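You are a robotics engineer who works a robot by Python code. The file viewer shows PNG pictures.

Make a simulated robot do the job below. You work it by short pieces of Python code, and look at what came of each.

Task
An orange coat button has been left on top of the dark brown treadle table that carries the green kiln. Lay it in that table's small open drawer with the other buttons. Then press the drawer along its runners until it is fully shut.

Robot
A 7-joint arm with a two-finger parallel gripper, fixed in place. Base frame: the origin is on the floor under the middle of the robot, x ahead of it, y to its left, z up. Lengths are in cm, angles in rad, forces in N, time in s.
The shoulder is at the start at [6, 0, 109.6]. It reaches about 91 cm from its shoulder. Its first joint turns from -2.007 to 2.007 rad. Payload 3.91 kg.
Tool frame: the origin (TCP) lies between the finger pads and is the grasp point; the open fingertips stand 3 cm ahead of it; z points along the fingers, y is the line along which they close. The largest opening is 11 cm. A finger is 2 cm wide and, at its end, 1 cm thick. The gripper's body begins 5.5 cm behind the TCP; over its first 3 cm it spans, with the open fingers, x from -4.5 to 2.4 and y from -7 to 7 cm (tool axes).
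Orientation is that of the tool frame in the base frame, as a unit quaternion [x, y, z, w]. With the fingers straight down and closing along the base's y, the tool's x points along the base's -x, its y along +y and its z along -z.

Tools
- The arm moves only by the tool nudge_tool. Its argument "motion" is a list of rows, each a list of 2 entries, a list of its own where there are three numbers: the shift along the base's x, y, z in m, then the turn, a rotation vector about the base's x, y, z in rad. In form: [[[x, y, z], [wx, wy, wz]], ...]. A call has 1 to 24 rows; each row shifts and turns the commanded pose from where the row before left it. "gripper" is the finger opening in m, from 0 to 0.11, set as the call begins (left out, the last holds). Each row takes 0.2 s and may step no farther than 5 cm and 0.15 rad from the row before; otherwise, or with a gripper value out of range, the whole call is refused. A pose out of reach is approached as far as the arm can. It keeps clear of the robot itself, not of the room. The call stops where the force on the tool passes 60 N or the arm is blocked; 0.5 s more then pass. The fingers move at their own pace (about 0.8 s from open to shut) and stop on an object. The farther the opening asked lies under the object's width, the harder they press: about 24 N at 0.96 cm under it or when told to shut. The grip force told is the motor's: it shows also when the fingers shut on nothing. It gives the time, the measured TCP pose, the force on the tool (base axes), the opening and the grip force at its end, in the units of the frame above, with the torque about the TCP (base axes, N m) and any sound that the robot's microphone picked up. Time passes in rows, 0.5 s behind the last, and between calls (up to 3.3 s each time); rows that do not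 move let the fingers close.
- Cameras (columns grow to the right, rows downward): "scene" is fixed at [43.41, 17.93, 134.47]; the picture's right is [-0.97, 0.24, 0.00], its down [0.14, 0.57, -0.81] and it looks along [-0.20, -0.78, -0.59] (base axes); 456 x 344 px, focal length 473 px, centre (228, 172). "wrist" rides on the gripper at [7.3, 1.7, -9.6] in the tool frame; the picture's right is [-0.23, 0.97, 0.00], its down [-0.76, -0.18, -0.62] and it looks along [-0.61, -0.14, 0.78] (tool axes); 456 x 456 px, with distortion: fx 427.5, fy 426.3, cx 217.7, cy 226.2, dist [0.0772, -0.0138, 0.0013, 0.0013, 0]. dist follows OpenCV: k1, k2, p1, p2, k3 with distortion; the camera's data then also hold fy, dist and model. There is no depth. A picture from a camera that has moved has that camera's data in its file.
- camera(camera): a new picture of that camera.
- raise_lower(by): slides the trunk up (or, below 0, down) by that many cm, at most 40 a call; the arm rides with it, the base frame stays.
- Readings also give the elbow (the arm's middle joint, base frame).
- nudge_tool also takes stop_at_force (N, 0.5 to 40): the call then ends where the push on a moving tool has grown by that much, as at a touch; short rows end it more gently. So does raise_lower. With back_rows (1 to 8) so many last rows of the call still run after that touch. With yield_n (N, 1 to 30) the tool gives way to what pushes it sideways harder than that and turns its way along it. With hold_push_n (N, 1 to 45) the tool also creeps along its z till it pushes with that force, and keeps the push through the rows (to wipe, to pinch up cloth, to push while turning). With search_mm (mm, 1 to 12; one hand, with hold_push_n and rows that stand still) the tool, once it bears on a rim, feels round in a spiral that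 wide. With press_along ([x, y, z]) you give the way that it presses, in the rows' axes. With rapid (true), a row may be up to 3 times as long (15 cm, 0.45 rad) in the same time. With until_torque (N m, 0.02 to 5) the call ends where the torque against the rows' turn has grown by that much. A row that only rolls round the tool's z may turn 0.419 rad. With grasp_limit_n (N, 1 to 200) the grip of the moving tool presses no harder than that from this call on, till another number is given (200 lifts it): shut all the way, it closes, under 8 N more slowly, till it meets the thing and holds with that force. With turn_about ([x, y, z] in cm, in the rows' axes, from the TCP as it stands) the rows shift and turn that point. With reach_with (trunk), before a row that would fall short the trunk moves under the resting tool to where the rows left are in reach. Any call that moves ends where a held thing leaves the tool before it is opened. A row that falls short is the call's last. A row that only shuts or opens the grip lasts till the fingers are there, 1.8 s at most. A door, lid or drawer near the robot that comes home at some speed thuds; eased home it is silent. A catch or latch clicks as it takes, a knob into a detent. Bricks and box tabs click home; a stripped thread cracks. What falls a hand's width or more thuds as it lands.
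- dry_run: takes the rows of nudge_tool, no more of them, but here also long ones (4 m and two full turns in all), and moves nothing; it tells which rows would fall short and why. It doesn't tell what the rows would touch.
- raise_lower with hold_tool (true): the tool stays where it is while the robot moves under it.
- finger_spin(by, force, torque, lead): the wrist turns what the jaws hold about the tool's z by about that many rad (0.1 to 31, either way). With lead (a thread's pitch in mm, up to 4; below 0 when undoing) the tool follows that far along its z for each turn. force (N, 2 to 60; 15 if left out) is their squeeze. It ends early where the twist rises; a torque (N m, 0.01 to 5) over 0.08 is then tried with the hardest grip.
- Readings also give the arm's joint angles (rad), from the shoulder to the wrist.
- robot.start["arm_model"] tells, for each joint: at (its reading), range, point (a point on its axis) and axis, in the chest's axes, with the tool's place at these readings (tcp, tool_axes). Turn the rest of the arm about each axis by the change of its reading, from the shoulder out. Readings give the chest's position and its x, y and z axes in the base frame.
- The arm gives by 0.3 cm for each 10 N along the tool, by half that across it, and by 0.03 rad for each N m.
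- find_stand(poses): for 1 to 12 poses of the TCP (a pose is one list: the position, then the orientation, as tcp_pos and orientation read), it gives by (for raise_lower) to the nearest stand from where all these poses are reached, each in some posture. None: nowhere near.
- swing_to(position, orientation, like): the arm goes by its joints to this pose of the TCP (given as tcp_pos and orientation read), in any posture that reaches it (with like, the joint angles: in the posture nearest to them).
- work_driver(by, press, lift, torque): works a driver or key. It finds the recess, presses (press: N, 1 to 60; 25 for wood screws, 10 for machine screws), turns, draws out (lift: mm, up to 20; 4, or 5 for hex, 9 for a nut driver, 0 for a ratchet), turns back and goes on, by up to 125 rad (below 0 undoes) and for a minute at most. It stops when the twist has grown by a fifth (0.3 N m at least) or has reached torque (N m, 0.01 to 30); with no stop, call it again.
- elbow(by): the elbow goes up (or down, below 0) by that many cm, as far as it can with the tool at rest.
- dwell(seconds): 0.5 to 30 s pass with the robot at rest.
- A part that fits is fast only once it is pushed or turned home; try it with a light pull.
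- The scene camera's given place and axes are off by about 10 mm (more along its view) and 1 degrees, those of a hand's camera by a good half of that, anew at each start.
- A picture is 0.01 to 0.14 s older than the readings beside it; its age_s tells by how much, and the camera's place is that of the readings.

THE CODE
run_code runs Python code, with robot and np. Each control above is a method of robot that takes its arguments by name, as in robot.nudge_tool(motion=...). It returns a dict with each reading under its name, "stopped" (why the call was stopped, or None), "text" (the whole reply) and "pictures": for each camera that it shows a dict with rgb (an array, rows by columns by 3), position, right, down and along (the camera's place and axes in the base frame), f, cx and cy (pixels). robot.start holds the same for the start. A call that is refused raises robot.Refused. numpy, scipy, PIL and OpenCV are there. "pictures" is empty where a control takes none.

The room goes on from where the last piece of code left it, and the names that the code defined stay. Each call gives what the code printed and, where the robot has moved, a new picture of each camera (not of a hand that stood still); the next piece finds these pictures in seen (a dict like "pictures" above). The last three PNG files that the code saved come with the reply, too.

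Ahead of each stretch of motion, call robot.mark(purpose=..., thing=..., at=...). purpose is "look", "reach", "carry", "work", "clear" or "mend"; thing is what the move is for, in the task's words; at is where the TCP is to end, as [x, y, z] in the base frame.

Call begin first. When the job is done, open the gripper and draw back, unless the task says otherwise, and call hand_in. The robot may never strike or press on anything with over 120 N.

Request:
begin()

```text
The code runs in /workdir/runs/start0.
time: 0.0
tcp_pos: [20.34, -46.22, 97.24]
orientation: [0.001, 1.0, 0.001, 0.0]
contact_force: [0.2, 1.1, -0.4]
torque: [-0.02, 0.02, 0.02]
gripper_width: 10.99
grasp_force: 0.1
joint angles: [1.274, 0.613, 0.002, 1.827, -0.002, 0.702, -1.271]
elbow: [13.44, -24.43, 139.31]
trunk travel left (down, up): [-68.1, 30.9]
chest position: [-0.09, -0.07, 109.64]
chest axes: [[1.0, 0.0003, -0.0001], [-0.0003, 1.0, 0.0001], [0.0001, -0.0001, 1.0]]
at 0 s; pictures: scene, wrist
```

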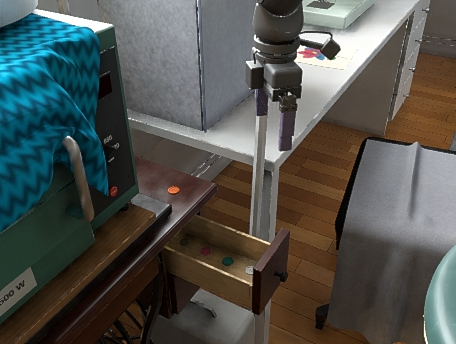

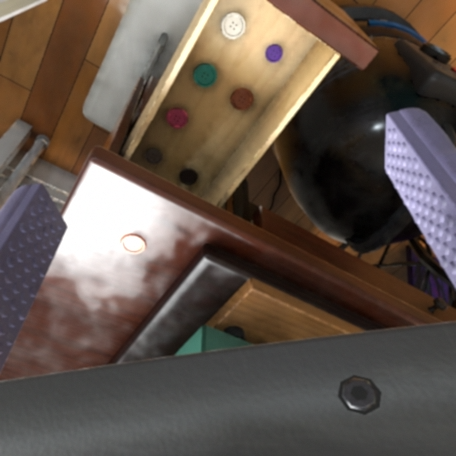

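```python
import cv2
from PIL import Image
print(robot.start.keys())
P=robot.start['pictures']
for k,v in P.items():
    print(k,{a:b for a,b in v.items() if a!='rgb'})
print(robot.start['arm_model'])
def save(pic,name,box=None,s=3):
    im=Image.fromarray(np.asarray(pic['rgb']).astype(np.uint8))
    if box: im=im.crop(box)
    im=im.resize((im.width*s,im.height*s),Image.BICUBIC); im.save(name)
save(P['scene'],'s.png',None,3)
save(P['scene'],'s2.png',(120,150,320,330),6)
save(P['wrist'],'w.png',None,3)
```

```text
dict_keys(['stopped', 'text', 'time', 'tcp_pos', 'orientation', 'contact_force', 'torque', 'gripper_width', 'grasp_force', 'joint angles', 'elbow', 'trunk travel left (down, up)', 'chest position', 'chest axes', 'pictures', 'arm_model'])
scene {'position': array([ 43.41,  17.93, 134.47]), 'right': array([-0.9699,  0.2436,  0.    ]), 'down': array([ 0.1435,  0.5714, -0.808 ]), 'along': array([-0.1968, -0.7837, -0.5891]), 'f': 472.6, 'cx': 228.0, 'cy': 172.0, 'age_s': 0.078}
wrist {'position': array([ 12.88, -44.62, 106.83]), 'right': array([ 0.226 ,  0.9742, -0.001 ]), 'down': array([ 0.7618, -0.176 ,  0.6235]), 'along': array([ 0.6072, -0.1416, -0.7818]), 'f': 427.5, 'cx': 217.7, 'cy': 226.2, 'fy': 426.3, 'dist': array([ 0.0772, -0.0138,  0.0013,  0.0013,  0.    ]), 'model': 'radial', 'age_s': 0.071}
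{'at': [1.27374, 0.61296, 0.00227, 1.82701, -0.00244, 0.70162, -1.27025], 'range': [[-1.95477, 1.95477], [-0.31416, 2.70526], [-2.56563, 2.56563], [0.03491, 2.56563], [-2.86234, 2.86234], [-2.00713, 2.00713], [-3.00197, 3.00197]], 'point': [[5.99, 0.01, -9.98], [5.99, 0.01, 0.02], [7.95, -6.4, 9.56], [13.43, -24.29, 29.65], [16.18, -33.18, 24.45], [20.23, -46.24, 8.28], [20.23, -46.24, 1.28]], 'axis': [[0.0001, -0.0001, -1.0], [0.9562, 0.2928, 0.0001], [0.1683, -0.55, 0.818], [0.9556, 0.2946, 0.0014], [0.1912, -0.6166, -0.7637], [0.9551, 0.2963, -0.0001], [-0.0001, -0.0001, -1.0]], 'slides': [False, False, False, False, False, False, False], 'tcp': [20.23, -46.24, -12.22], 'tool_axes': [[-1.0, -0.0003, 0.0001], [-0.0003, 1.0, -0.0001], [-0.0001, -0.0001, -1.0]]}
at 0 s; pictures: s.png, s2.png, w.png
```

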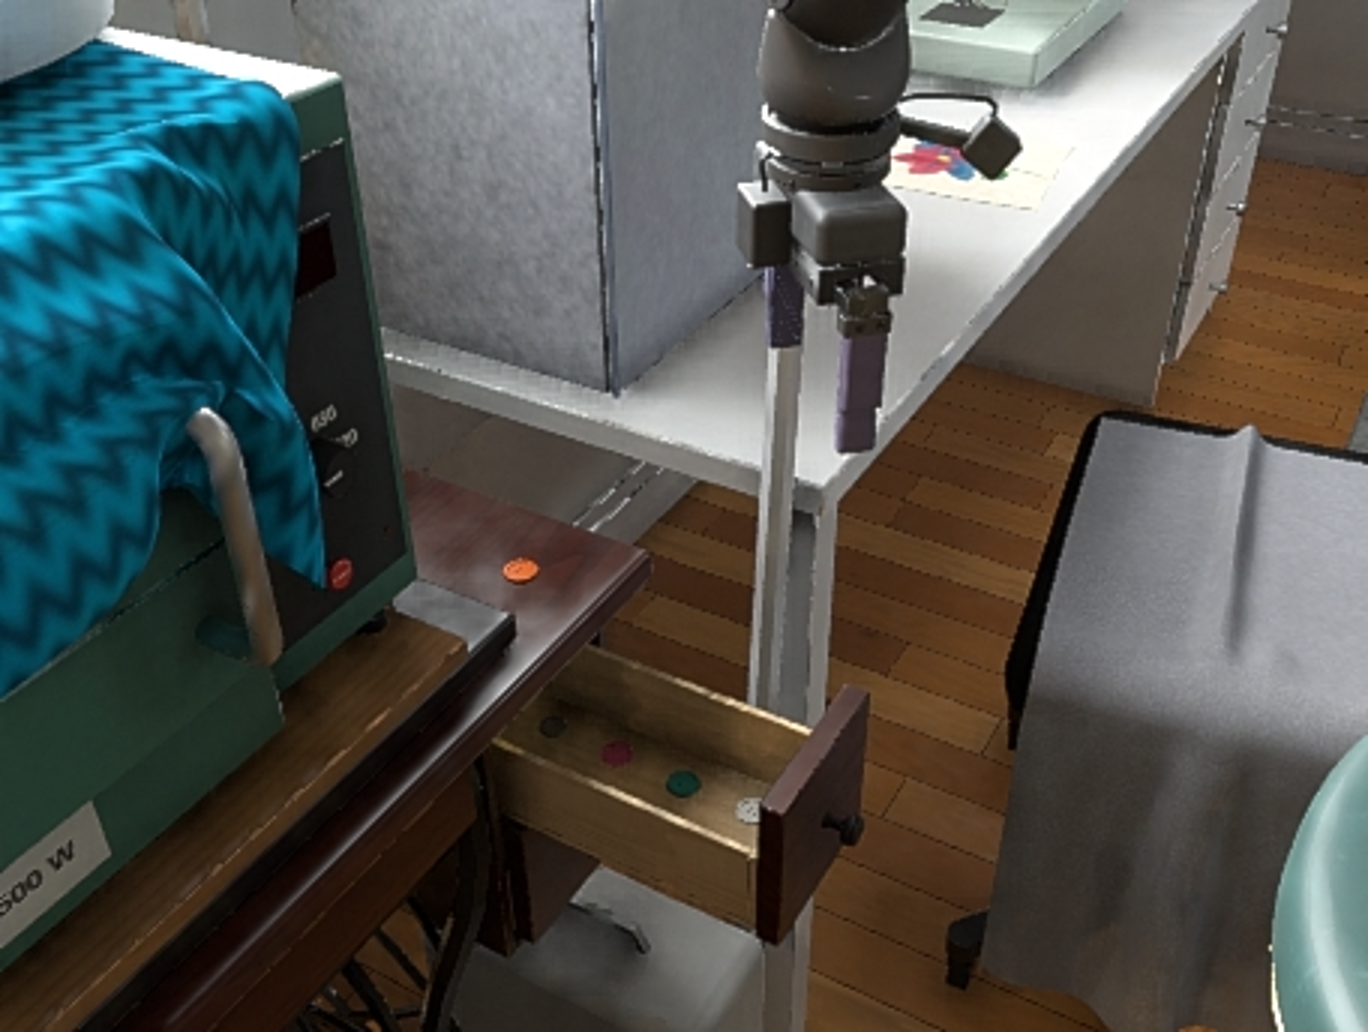

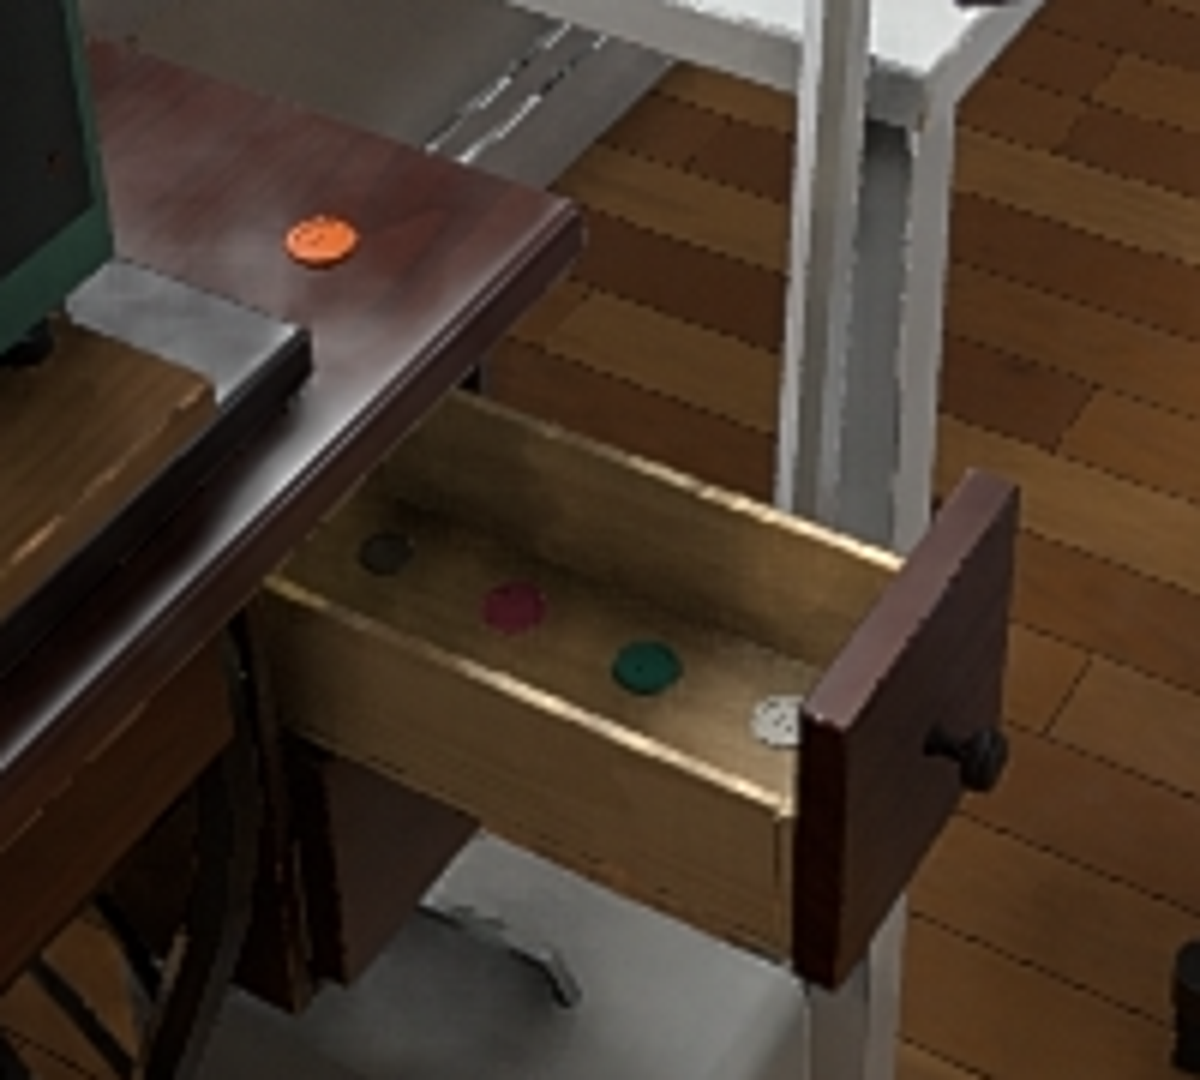

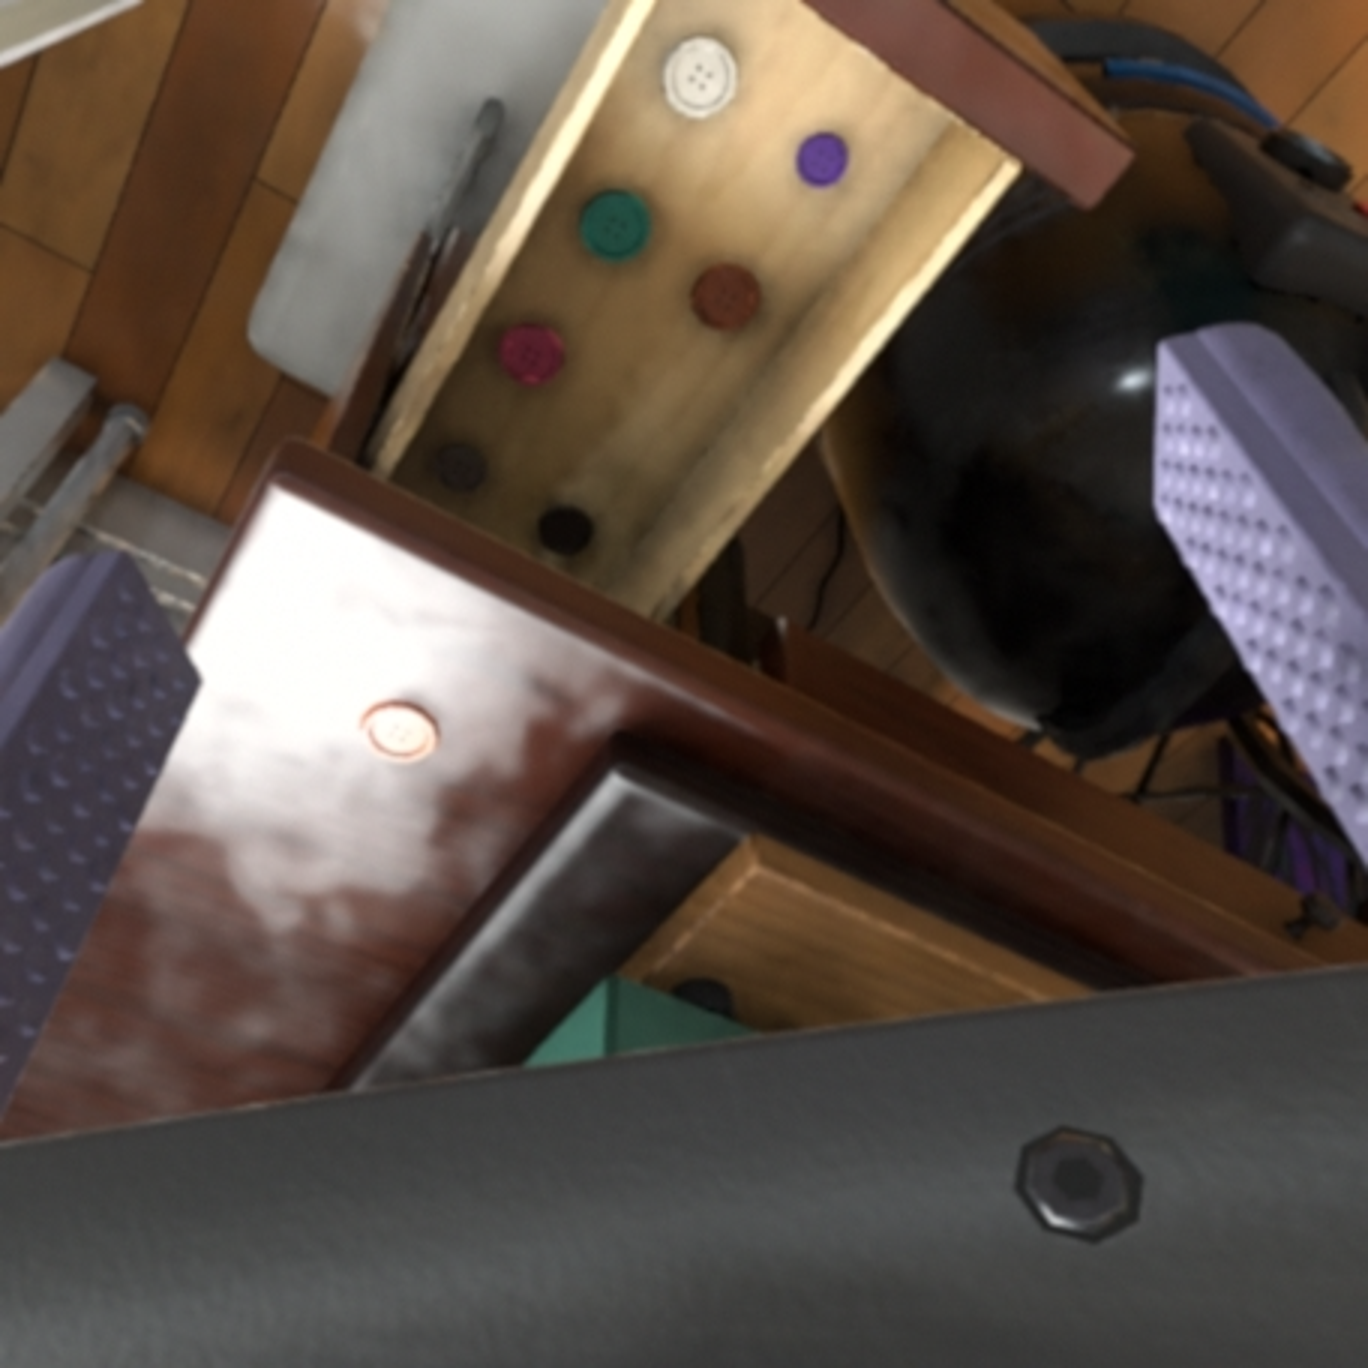

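```python
from scipy.spatial.transform import Rotation as Rot
np.set_printoptions(precision=2,suppress=True)
def ray(p,u,v):
    if 'dist' in p:
        K=np.array([[p['f'],0,p['cx']],[0,p['fy'],p['cy']],[0,0,1]])
        x,y=cv2.undistortPoints(np.array([[[u,v]]],float),K,np.array(p['dist']))[0,0]
    else: x,y=(u-p['cx'])/p['f'],(v-p['cy'])/p['f']
    d=np.array(p['along'])+x*np.array(p['right'])+y*np.array(p['down'])
    return np.array(p['position'],float),d/np.linalg.norm(d)
def tri(*rs):
    A=sum(np.eye(3)-np.outer(d,d) for o,d in rs); b=sum((np.eye(3)-np.outer(d,d))@o for o,d in rs)
    X=np.linalg.solve(A,b)
    return X,[ (np.eye(3)-np.outer(d,d))@(o-X) for o,d in rs]
def atz(r,z):
    o,d=r; return o+d*(z-o[2])/d[2]
def proj(p,X):
    X=np.array(X,float)-p['position']; c=np.array([X@p['right'],X@p['down'],X@p['along']])
    if 'dist' in p:
        K=np.array([[p['f'],0,p['cx']],[0,p['fy'],p['cy']],[0,0,1]])
        return cv2.projectPoints(c[None],np.zeros(3),np.zeros(3),K,np.array(p['dist']))[0][0,0]
    return np.array([p['cx']+p['f']*c[0]/c[2],p['cy']+p['f']*c[1]/c[2]])
S0,W0=P['scene'],P['wrist']
F={'button':((321,239),(400,732)),'tcorner':((567,200),(275,482)),'green':((646,667),(615,225)),'pink':((514,607),(532,354)),'grey':((385,553),(461,467)),'white':((783,720),(700,77)),
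'front_out':((843,727),(1134,155)),'front_in':((803,712),(1088,208)),'side_top':((785,808),(1012,165)),'plate':((297,328),(617,772)),'board':((210,385),(757,870)),'kiln':((113,255),(612,977))}
for k,(a,b) in F.items():
    X,e=tri(ray(S0,120+a[0]/6,150+a[1]/6),ray(W0,b[0]/3,b[1]/3)); print(k,X,e[0])
for y in(-5.5,5.5,-6.5,6.5):
  for x in (-1,1):
    X=np.array([20.34+x,-46.22+y,94.24]);print(x,y,proj(S0,X)*3,proj(W0,X)*3)
```

```text
button [ 36.26 -57.79  76.02] [-0.43  0.47 -0.55]
tcorner [ 27.59 -58.49  75.27] [-0.4   0.37 -0.36]
green [ 27.29 -49.12  61.57] [-0.55  0.38 -0.22]
pink [ 31.14 -53.22  61.56] [-0.56  0.44 -0.32]
grey [ 35.1  -57.27  61.44] [-0.55  0.47 -0.41]
white [ 23.38 -45.36  61.71] [-0.51  0.32 -0.13]
front_out [ 24.96 -34.95  72.94] [-0.51  0.31 -0.1 ]
front_in [ 25.95 -35.97  72.83] [-0.6   0.37 -0.15]
side_top [ 26.15 -36.82  67.8 ] [-0.65  0.4  -0.15]
plate [ 37.92 -51.22  77.76] [-0.44  0.46 -0.5 ]
board [ 41.06 -47.51  79.43] [-0.53  0.57 -0.64]
kiln [ 43.17 -52.52  80.95] [-0.42  0.54 -0.69]
-1 -5.5 [792.93 332.48] [175.95 532.03]
1 -5.5 [760.17 336.53] [250.1  666.24]
-1 5.5 [856.62 430.99] [1174.22  322.92]
1 5.5 [820.37 436.04] [1169.33  490.91]
-1 -6.5 [787.79 324.53] [ 94.15 548.32]
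1 -6.5 [755.31 328.5 ] [174.4  680.47]
-1 6.5 [863.15 441.09] [1280.71  299.58]
1 6.5 [826.55 446.25] [1266.18  472.19]
at 0 s; pictures: none, as the robot has not moved
```

```python
def avg(cam,n=6):
    ps=[robot.camera(camera=cam)['pictures'][cam] for _ in range(n)]
    p=dict(ps[-1]); p['rgb']=np.mean([q['rgb'].astype(float) for q in ps],0); return p
def save(pic,name,box=None,s=3,g=1.0):
    a=255*(np.asarray(pic['rgb'],float)/255)**g
    im=Image.fromarray(a.clip(0,255).astype(np.uint8))
    if box: im=im.crop(box)
    im=im.resize((im.width*s,im.height*s),Image.BICUBIC); im.save(name)
S0=avg('scene');W0=avg('wrist')
save(S0,'a.png',(225,10,355,170),8,0.7)
save(S0,'b.png',(140,190,300,344),8,0.55)
save(W0,'c.png',(0,0,240,240),5,0.7)
print(proj(S0,W0['position']))
for z in (0,70,75,80): print(z,atz(ray(S0,825/3,485/3),z),atz(ray(W0,140/3,0),z),atz(ray(W0,0,65/3),z),atz(ray(W0,75/3,375/3),z),atz(ray(W0,125/3,420/3),z))
```

```text
[323.26  54.11]
0 [ -26.34 -163.73    0.  ] [ 25.01 -86.28   0.  ] [ 26.85 -98.6    0.  ] [  50.77 -106.      0.  ] [  55.71 -103.87    0.  ]
70 [  9.97 -69.16  70.  ] [ 17.06 -58.98  70.  ] [ 17.69 -63.23  70.  ] [ 25.94 -65.78  70.  ] [ 27.64 -65.05  70.  ]
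75 [ 12.56 -62.41  75.  ] [ 16.49 -57.03  75.  ] [ 17.04 -60.7   75.  ] [ 24.17 -62.91  75.  ] [ 25.64 -62.27  75.  ]
80 [ 15.16 -55.66  80.  ] [ 15.93 -55.08  80.  ] [ 16.39 -58.18  80.  ] [ 22.4  -60.03  80.  ] [ 23.64 -59.5   80.  ]
at 0 s; pictures: a.png, b.png, c.png
```

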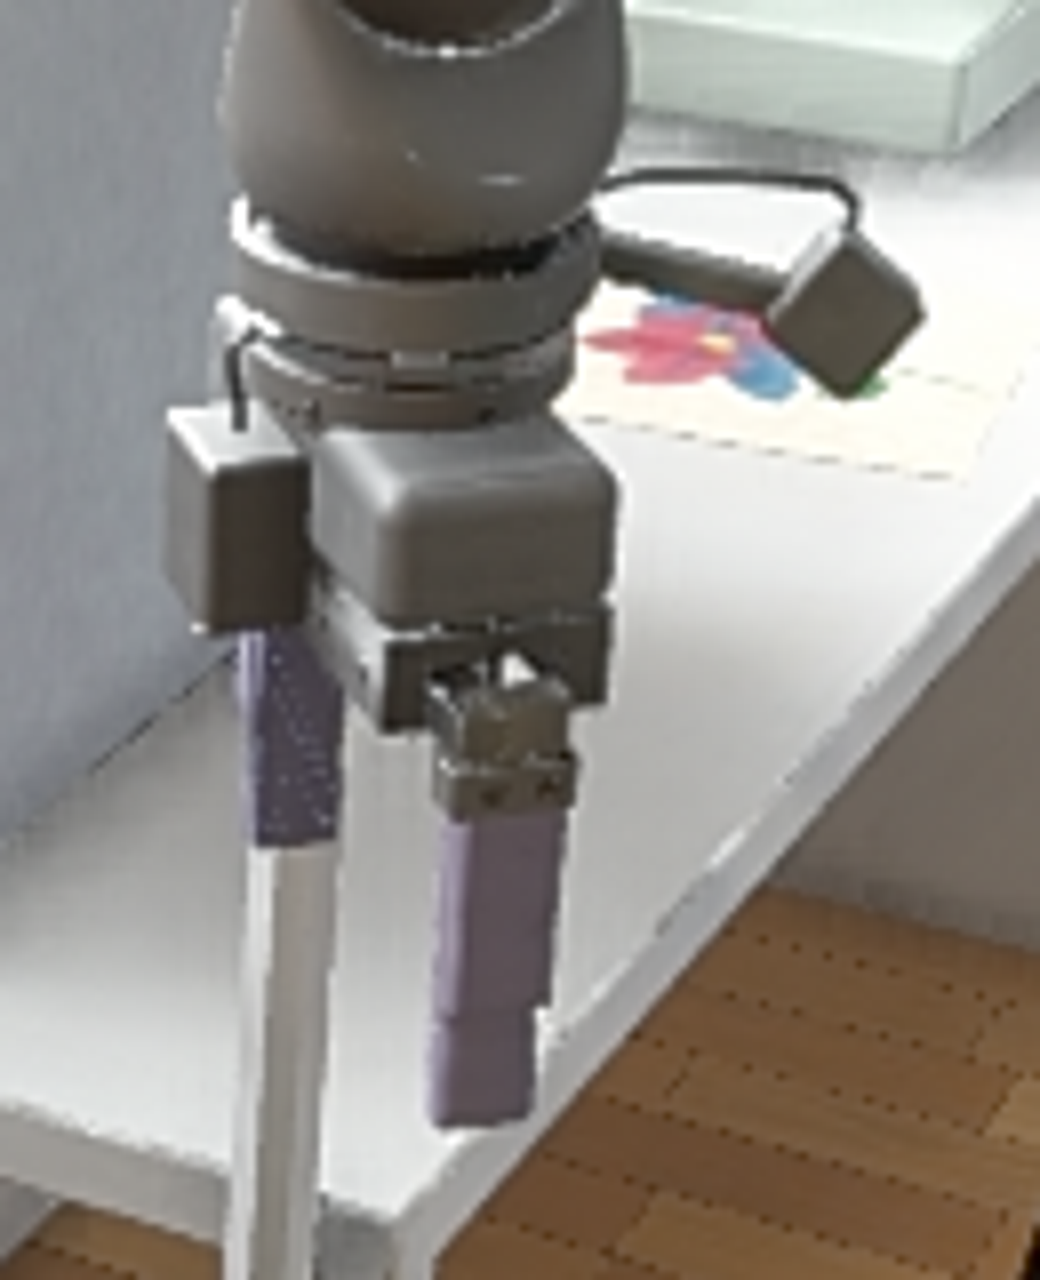

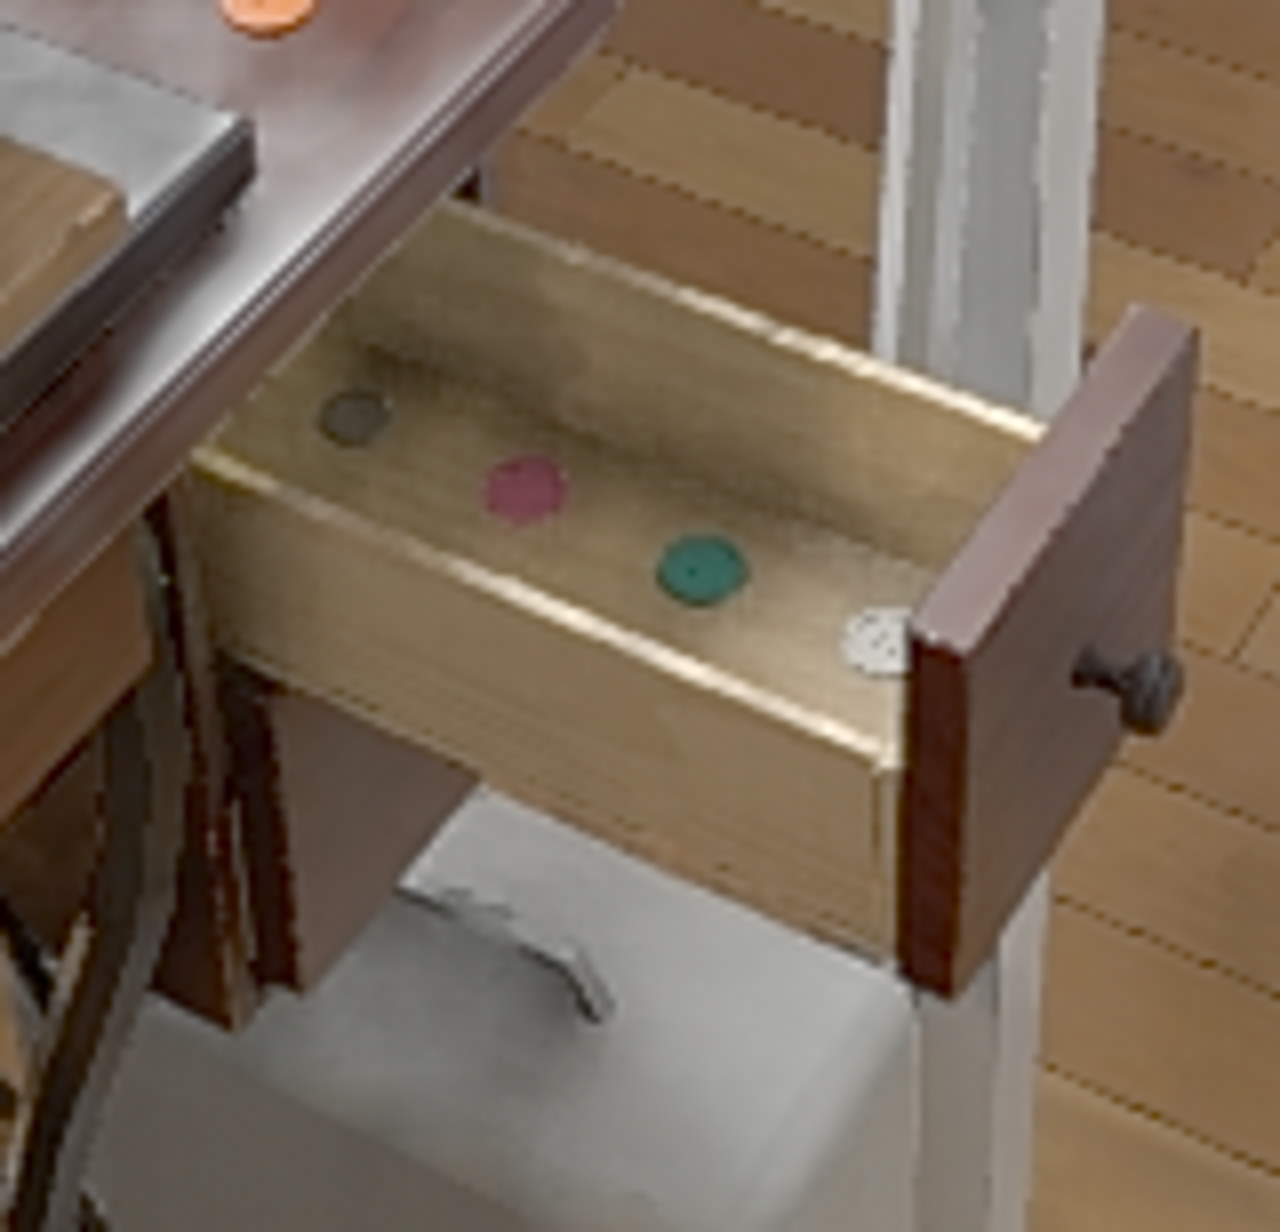

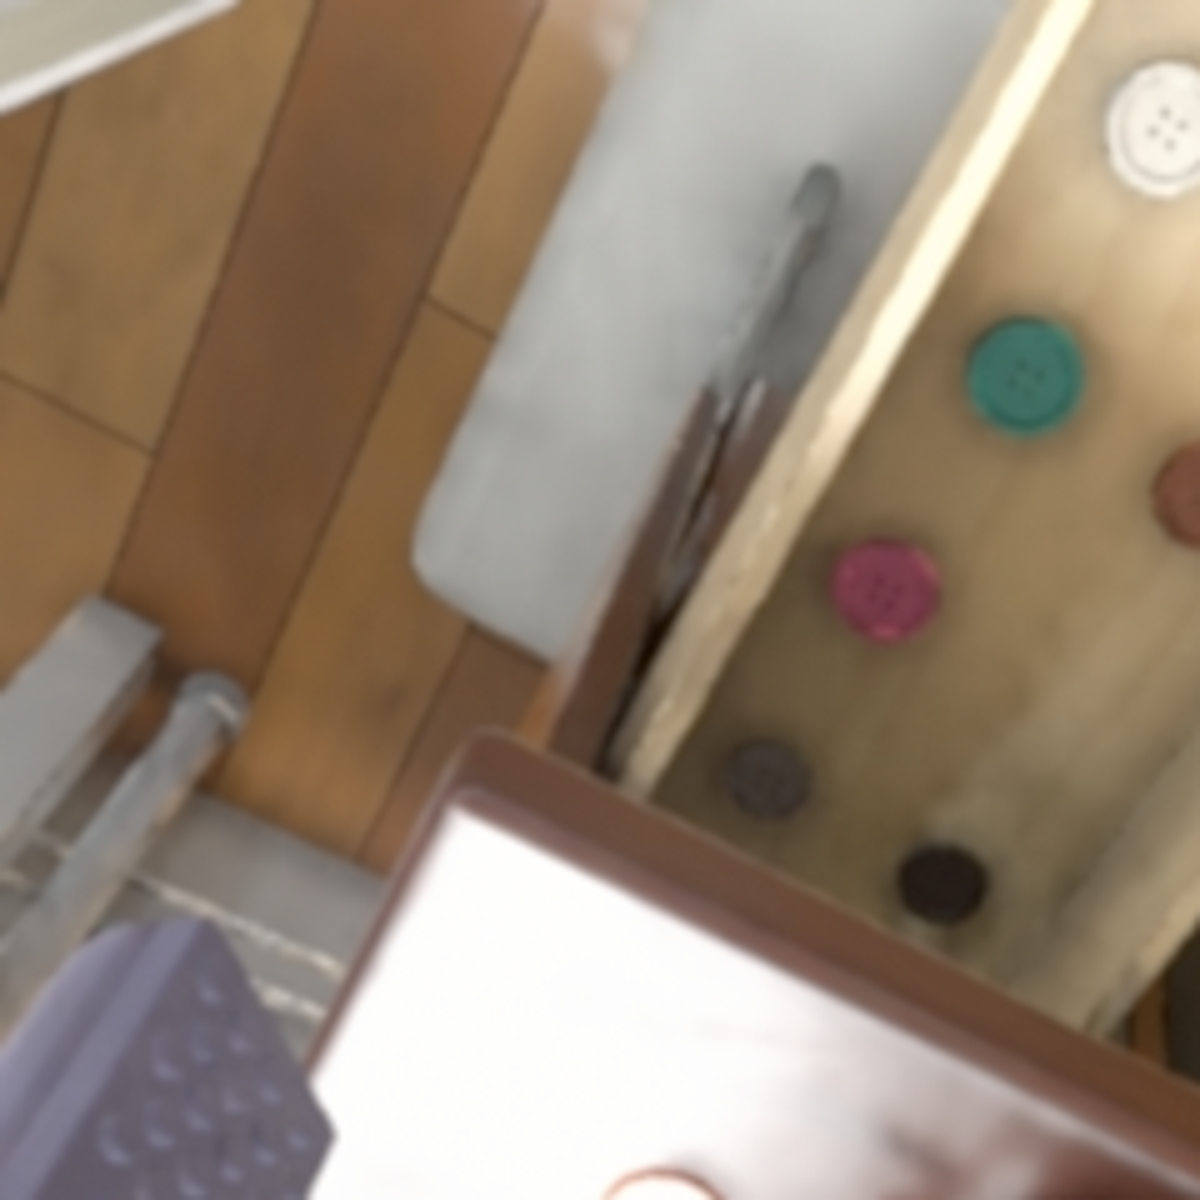

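```python
last=robot.start
RD=Rot.from_quat([0,1,0,0])
def yawR(deg): return Rot.from_euler('z',deg,degrees=True)*RD
def cur(): return np.array(last['tcp_pos'],float),Rot.from_quat(last['orientation'])
def rows_to(p,R=None,n=8,ease=True):
    p0,R0=cur(); dp=(np.array(p,float)-p0)/100
    w=np.zeros(3) if R is None else (R*R0.inv()).as_rotvec()
    t=np.linspace(0,1,n+1); s=(1-np.cos(np.pi*t))/2 if ease else t
    return [[(dp*k).tolist(),(w*k).tolist()] for k in np.diff(s)]
def go(rows,**kw):
    global last
    last=robot.nudge_tool(motion=rows,**kw); print(last['text']); return last
print(robot.dry_run(motion=rows_to([36.3,-57.8,79],yawR(44.5),10))['text'])
POSE0=cur()
tgt=[28.5,-51.0,92.5]
robot.mark(purpose='reach',thing='orange coat button',at=[36.3,-57.8,79])
go(rows_to(tgt,yawR(22),7),gripper=0.05)
```

```text
every row is in reach
time: 2.4
tcp_pos: [28.45, -51.03, 92.64]
orientation: [-0.192, 0.981, 0.0, 0.0]
contact_force: [-0.1, 0.5, 0.4]
torque: [0.03, 0.0, 0.03]
gripper_width: 5.05
grasp_force: 0.2
joint angles: [1.216, 0.838, 0.096, 1.531, -0.103, 0.778, -1.463]
elbow: [17.24, -29.49, 132.89]
joints allow a turn about the tool's z of: [5.236, -2.269]
trunk travel left (down, up): [-68.1, 30.9]
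chest position: [-0.09, -0.07, 109.64]
chest axes: [[1.0, 0.0003, -0.0001], [-0.0003, 1.0, 0.0], [0.0001, 0.0, 1.0]]
at 2 s; pictures: scene, wrist
```

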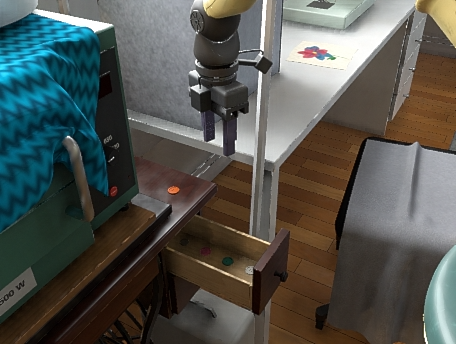

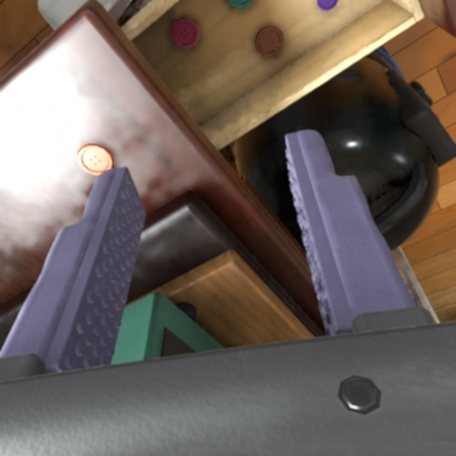

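```python
POSE1=cur()
S1=avg('scene');W1=avg('wrist')
save(W1,'a.png',None,3,0.8)
save(S1,'b.png',(140,60,290,220),8,0.7)
save(S1,'c.png',None,3,0.8)
print({a:b for a,b in W1.items() if a!='rgb'})
```

```text
{'position': array([ 21.08, -52.22, 102.13]), 'right': array([-0.15,  0.99,  0.  ]), 'down': array([0.77, 0.12, 0.62]), 'along': array([ 0.62,  0.1 , -0.78]), 'f': 427.5, 'cx': 217.7, 'cy': 226.2, 'fy': 426.3, 'dist': array([ 0.08, -0.01,  0.  ,  0.  ,  0.  ]), 'model': 'radial', 'age_s': 0.074}
at 2 s; pictures: a.png, b.png, c.png
```

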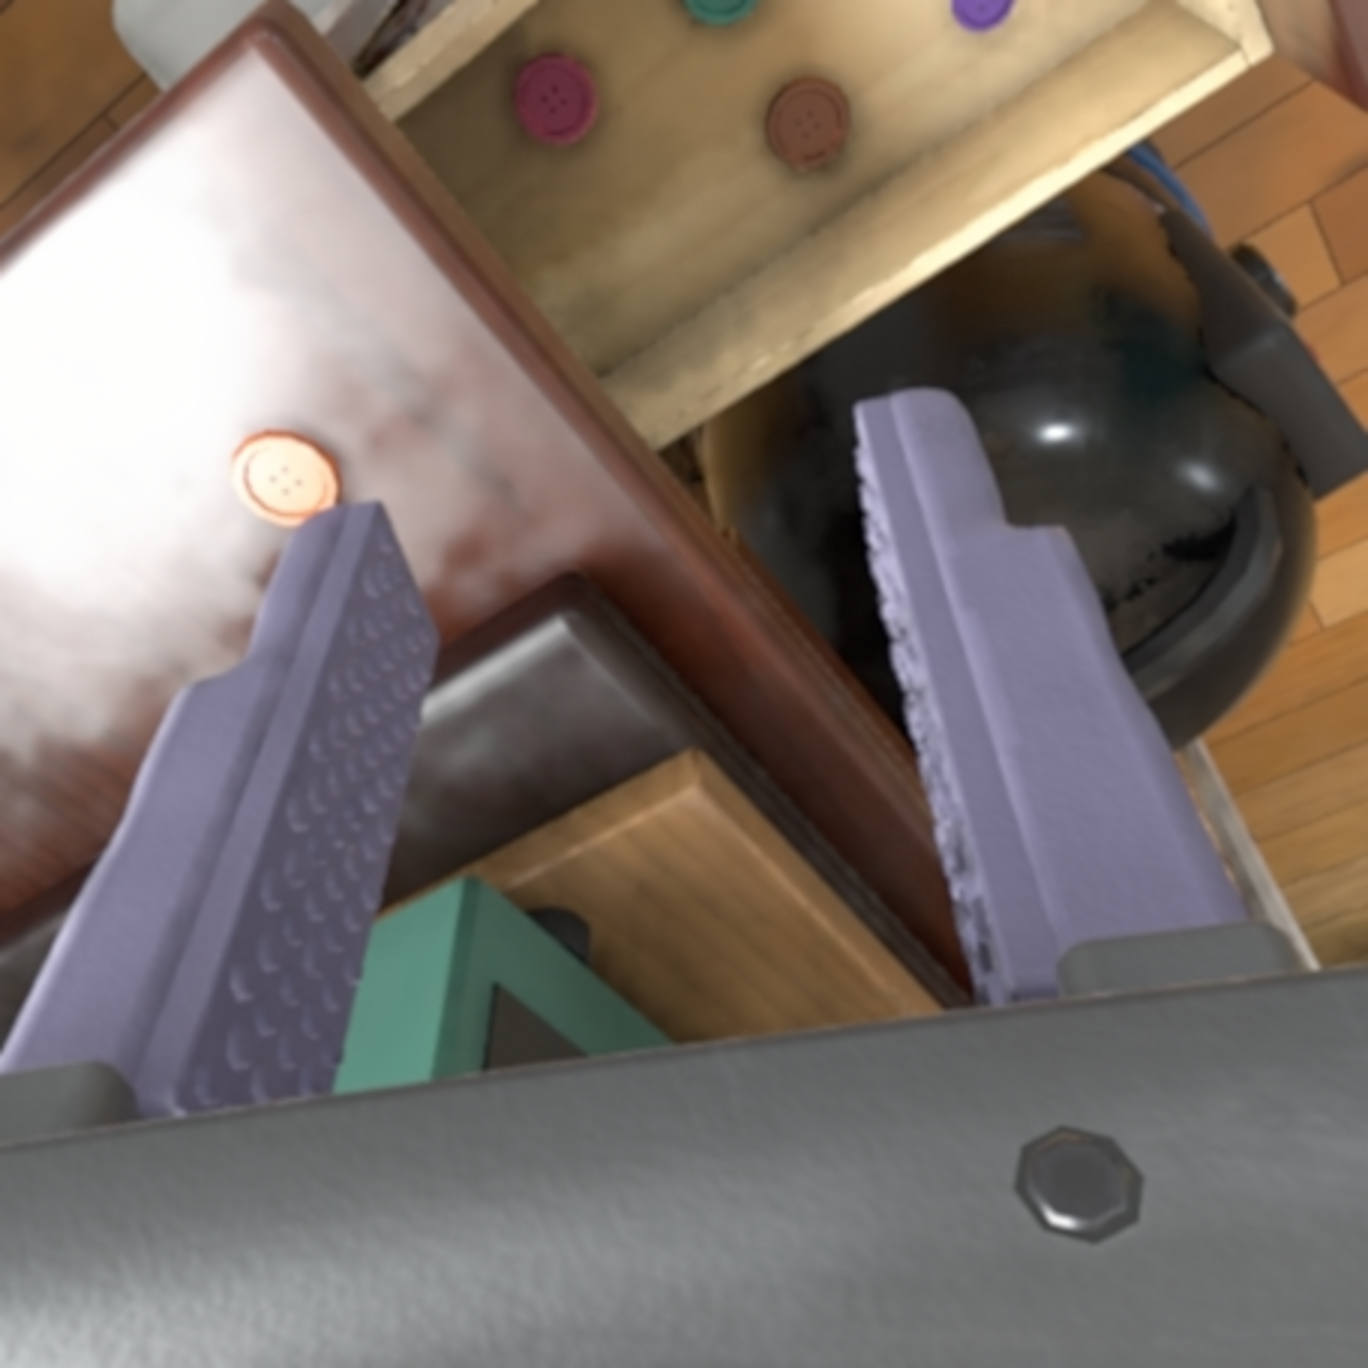

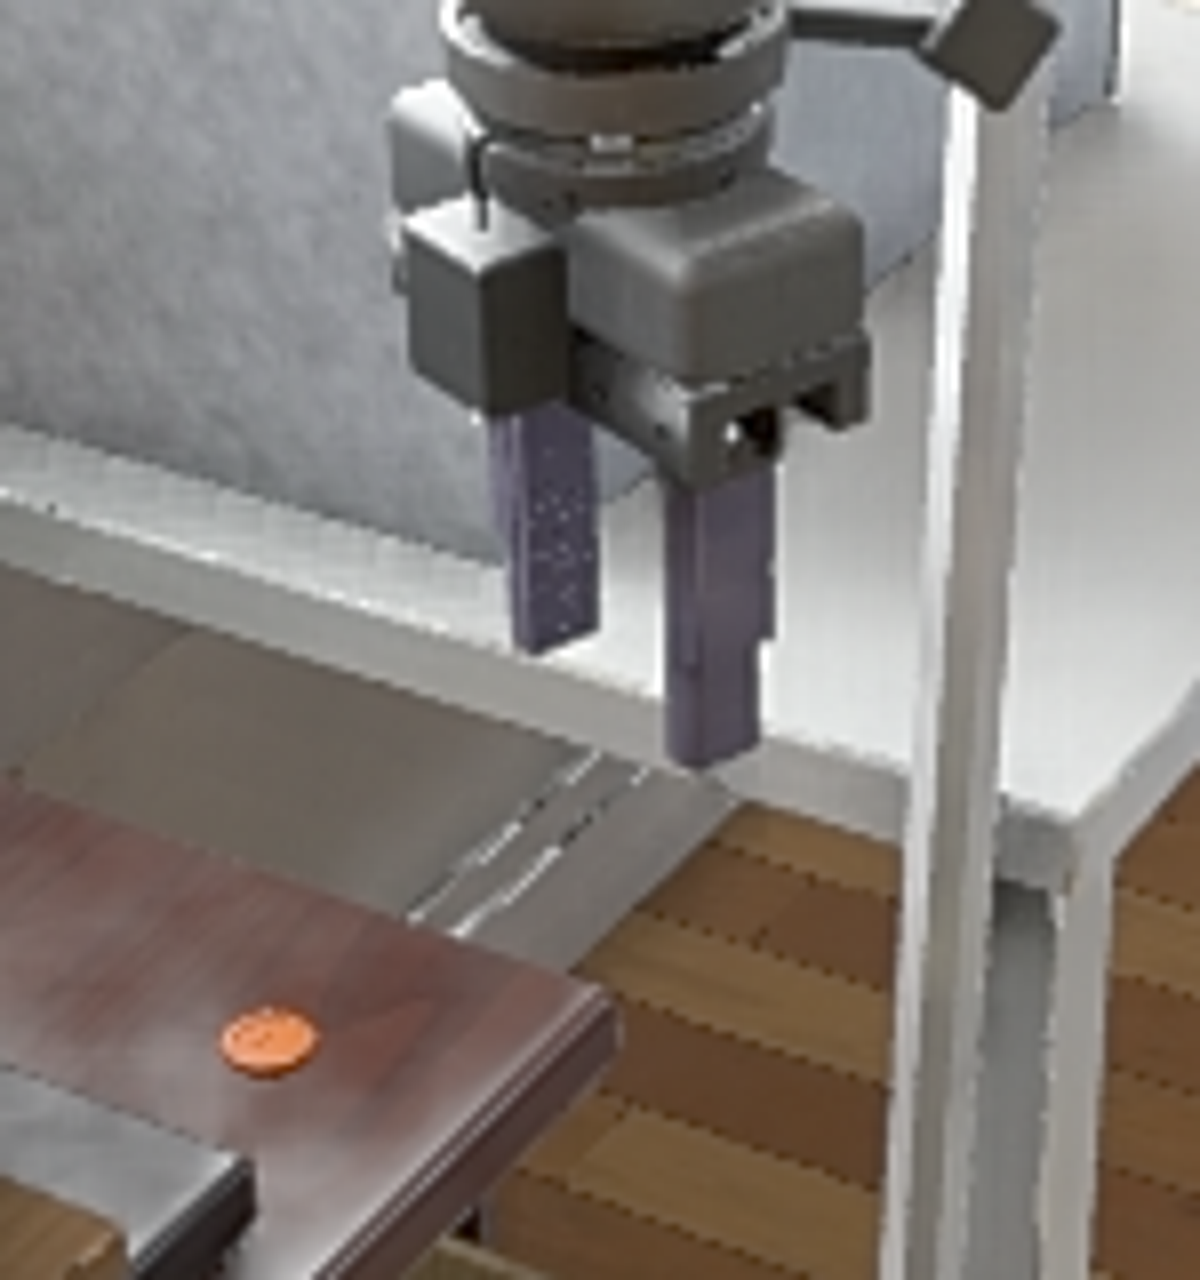

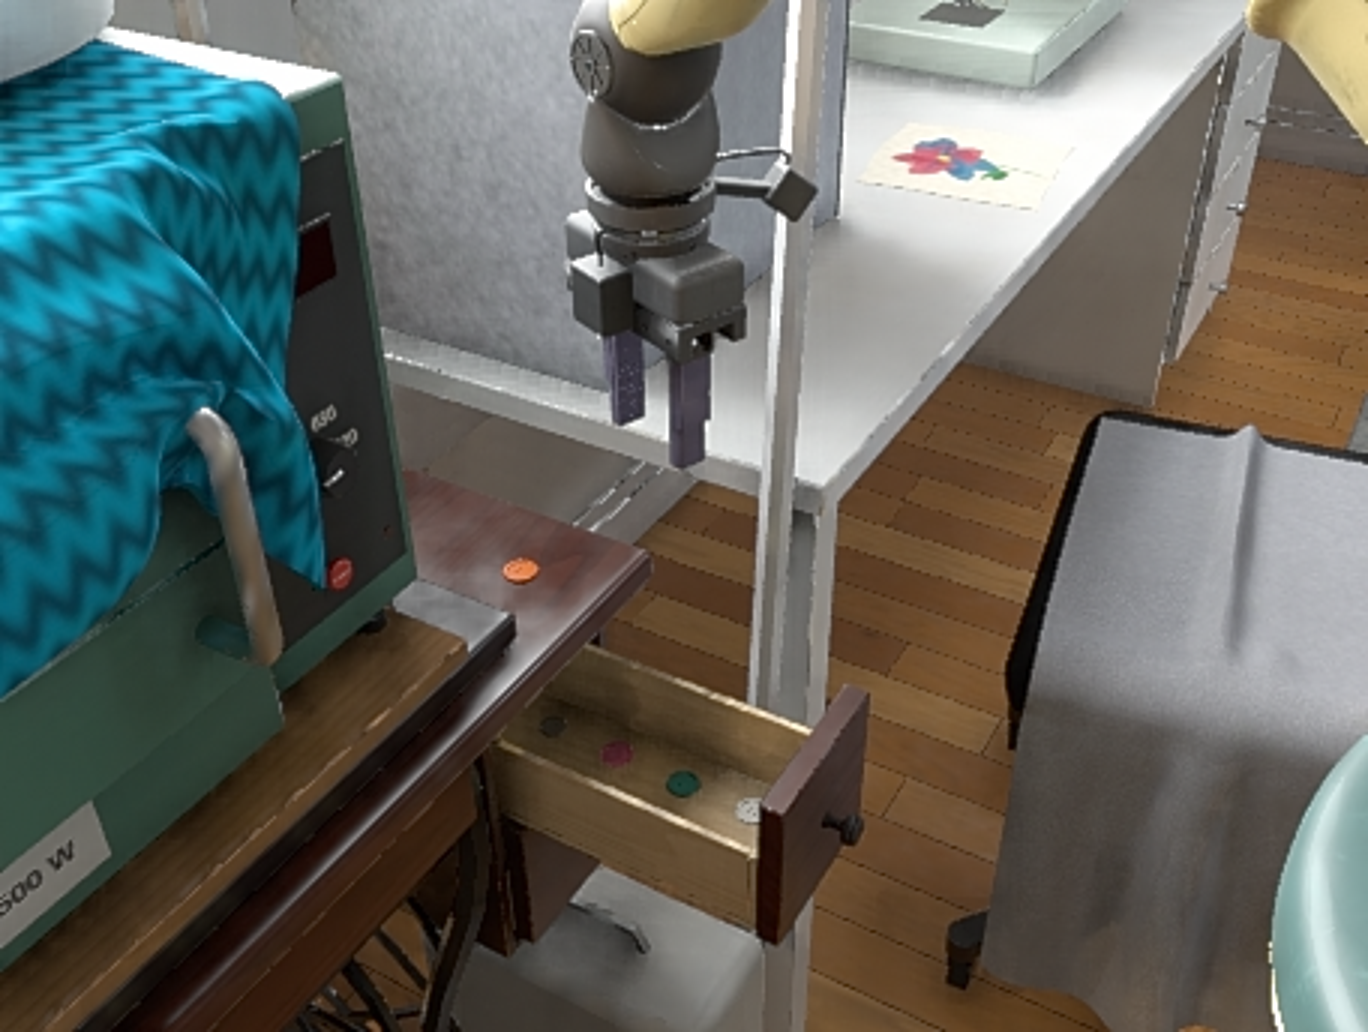

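```python
from scipy.optimize import least_squares
def Rc(p): 
    M=np.array([p['right'],p['down'],p['along']]).T; return Rot.from_matrix(M).as_matrix()
def corr(p,x):
    q=dict(p); M=Rc(p); q['position']=np.array(p['position'])+M@x[:3]; M2=M@Rot.from_rotvec(x[3:6]).as_matrix()
    q['right'],q['down'],q['along']=M2.T; return q
sc=lambda a:(120+a[0]/6,150+a[1]/6); w3=lambda a:(a[0]/3,a[1]/3)
obs={k:[('s',S0,sc(a)),('w',W0,w3(b))] for k,(a,b) in F.items()}
del obs['side_top']
obs['kiln']=obs['kiln'][1:]
obs['brown']=[('w',W0,w3((726,297)))]; obs['purple']=[('w',W0,w3((823,159)))]
obs['sidecorner']=[('s',S0,(140+897/8,190+772/8))]
for k,b in {'button':(285,479),'tcorner':(256,35),'pink':(555,99),'brown':(808,123),'purple':(981,-4),'plate':(566,612),'board':(695,785),'kiln':(470,877),'sidecorner':(1272,48)}.items(): obs[k].append(('w',W1,w3(b)))
sig={k:(0.6 if k in('button','green','pink','grey','white','brown') else 2.0) for k in obs}
# fingertip corners: (cam, pic, pose, xsign, y, pixel)
fing=[('w',W0,POSE0,1,5.5,w3((1160,345))),('w',W0,POSE0,-1,5.5,w3((1155,510))),('w',W0,POSE0,1,-5.5,w3((125,553))),('w',W0,POSE0,-1,-5.5,w3((200,682))),
('w',W1,POSE1,1,2.52,w3((855,405))),('w',W1,POSE1,1,-2.52,w3((382,502))),('w',W1,POSE1,-1,-2.52,w3((440,640))),
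('s',S0,POSE0,1,-5.5,(225+335/8,10+838/8)),('s',S0,POSE0,-1,-5.5,(225+256/8,10+848/8)),('s',S0,POSE0,1,6.5,(225+532/8,10+1116/8)),('s',S0,POSE0,-1,6.5,(225+440/8,10+1130/8)),
('s',S1,POSE1,1,-2.52,(140+598/8,60+630/8)),('s',S1,POSE1,-1,-2.52,(140+532/8,60+657/8)),('s',S1,POSE1,1,3.52,(140+760/8,60+745/8)),('s',S1,POSE1,-1,3.52,(140+692/8,60+773/8))]
def bundle(extra=None):
    keys=list(obs)
    X0=np.concatenate([tri(*[ray(p,*uv) for c,p,uv in obs[k]])[0] for k in keys])
    def res(x):
        cs={'s':x[:6],'w':x[6:12]}; hw,dz=x[12:14]
        r=[x[:3]/[1,1,1.5],x[3:6]/0.017,x[6:9]/[.5,.5,.8],x[9:12]/0.01,[(hw-0.95)/0.1,dz/0.1]]
        pts={k:x[14+3*i:17+3*i] for i,k in enumerate(keys)}
        for k in keys:
            for c,p,uv in obs[k]: r.append((proj(corr(p,cs[c]),pts[k])-uv)/sig.get(k,1.5))
        for c,p,(t,R),sx,y,uv in fing:
            r.append((proj(corr(p,cs[c]),t+R.apply([sx*hw,y,3+dz]))-uv)/(2.0 if c=='w' else 0.8))
        zs=np.array([pts[k][2] for k in('green','pink','grey','white','brown','purple')]); r.append((zs-zs.mean())/0.08)
        if extra: r.append(extra(pts))
        return np.concatenate(r)
    x0=np.r_[np.zeros(12),0.95,0,X0]; s=least_squares(res,x0,loss='soft_l1')
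    sd=np.sqrt(np.diag(np.linalg.inv(s.jac.T@s.jac)))
    print('cost',s.cost,len(s.fun),'scene',s.x[:3],np.degrees(s.x[3:6]),'wrist',s.x[6:9],np.degrees(s.x[9:12]),s.x[12:14])
    pts={k:s.x[14+3*i:17+3*i] for i,k in enumerate(keys)}
    for i,k in enumerate(keys): print(k,pts[k],sd[14+3*i:17+3*i])
    return s.x[:6],s.x[6:12],pts
xs,xw,pts=bundle()
Sc=corr(S0,xs);W0c=corr(W0,xw);W1c=corr(W1,xw)
zb=pts['button'][2]
print('button rim',[np.linalg.norm(atz(ray(W1c,*w3(u)),zb)-pts['button']).round(2) for u in[(231,470),(270,432),(340,487),(292,526)]])
def ang(a,b): return np.degrees(np.arctan2(b[1]-a[1],b[0]-a[0]))
print('table edge',ang(atz(ray(W1c,*w3((300,15))),74),atz(ray(W1c,*w3((900,735))),74)),ang(atz(ray(W0c,*w3((300,440))),74),atz(ray(W0c,*w3((1310,960))),74)))
print('drawer side',ang(atz(ray(W1c,*w3((1270,50))),68),atz(ray(W1c,*w3((660,450))),68)),ang(atz(ray(W0c,*w3((1020,168))),68),atz(ray(W0c,*w3((660,618))),68)))
k=pts['kiln']
for z in range(80,112,4): print(z,proj(Sc,[k[0],k[1],z])*3)
```

```text
cost 8.426760324391374 116 scene [-1.1   0.07 -0.61] [0.51 0.26 0.87] wrist [ 0.16 -0.31  0.47] [-0.11  0.59 -0.12] [ 0.94 -0.01]
button [ 36.5  -57.5   76.59] [0.12 0.11 0.26]
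tcorner [ 27.76 -57.92  76.11] [0.17 0.19 0.49]
green [ 27.67 -48.83  62.54] [0.12 0.15 0.37]
pink [ 31.5  -52.83  62.55] [0.11 0.14 0.37]
grey [ 35.35 -56.79  62.54] [0.15 0.18 0.37]
white [ 23.82 -45.15  62.55] [0.12 0.14 0.37]
front_out [ 25.31 -35.01  73.33] [0.19 0.18 0.43]
front_in [ 26.36 -36.06  73.24] [0.21 0.18 0.44]
plate [ 38.07 -51.05  78.16] [0.28 0.13 0.4 ]
board [ 41.39 -47.52  79.74] [0.29 0.13 0.36]
kiln [ 43.49 -52.45  81.36] [0.9  0.16 0.81]
brown [ 30.99 -45.61  62.54] [0.1  0.12 0.37]
purple [ 27.18 -41.75  62.54] [0.15 0.18 0.37]
sidecorner [ 26.38 -36.27  68.34] [0.15 0.22 0.45]
button rim [np.float64(1.15), np.float64(1.16), np.float64(1.18), np.float64(1.2)]
table edge 46.10537098974924 44.61871145192895
drawer side -44.75560226123322 -45.410765399885534
80 [418.25 593.09]
84 [410.36 541.2 ]
88 [402.03 486.39]
92 [393.22 428.42]
96 [383.89 367.02]
100 [373.98 301.85]
104 [363.45 232.57]
108 [352.24 158.78]
at 2 s; pictures: none, as the robot has not moved
```

```python
robot.mark(purpose='reach',thing='orange coat button',at=[36.5,-57.5,79.4])
go(rows_to([36.5,-57.5,82.0],yawR(45),9),gripper=0.04)
POSE2=cur()
S2=avg('scene');W2=avg('wrist')
save(W2,'a.png',None,3,1)
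save(S2,'b.png',(110,90,240,220),9,0.7)
print(proj(corr(W2,xw),pts['button'])*3, W2['position'])
```

```text
time: 4.6
tcp_pos: [36.32, -57.45, 82.01]
orientation: [-0.385, 0.923, 0.001, 0.0]
contact_force: [-0.2, 0.0, 0.4]
torque: [0.04, -0.05, 0.02]
gripper_width: 4.06
grasp_force: 0.2
joint angles: [1.161, 1.253, 0.183, 0.974, -0.216, 0.932, -1.761]
elbow: [21.73, -34.62, 118.34]
joints allow a turn about the tool's z of: [5.411, -1.571]
trunk travel left (down, up): [-68.1, 30.9]
chest position: [-0.08, -0.07, 109.64]
chest axes: [[1.0, 0.0003, -0.0002], [-0.0003, 1.0, 0.0001], [0.0002, -0.0001, 1.0]]
[627.61 432.37] [ 30.07 -61.56  91.52]
at 5 s; pictures: scene, wrist, a.png, b.png
```

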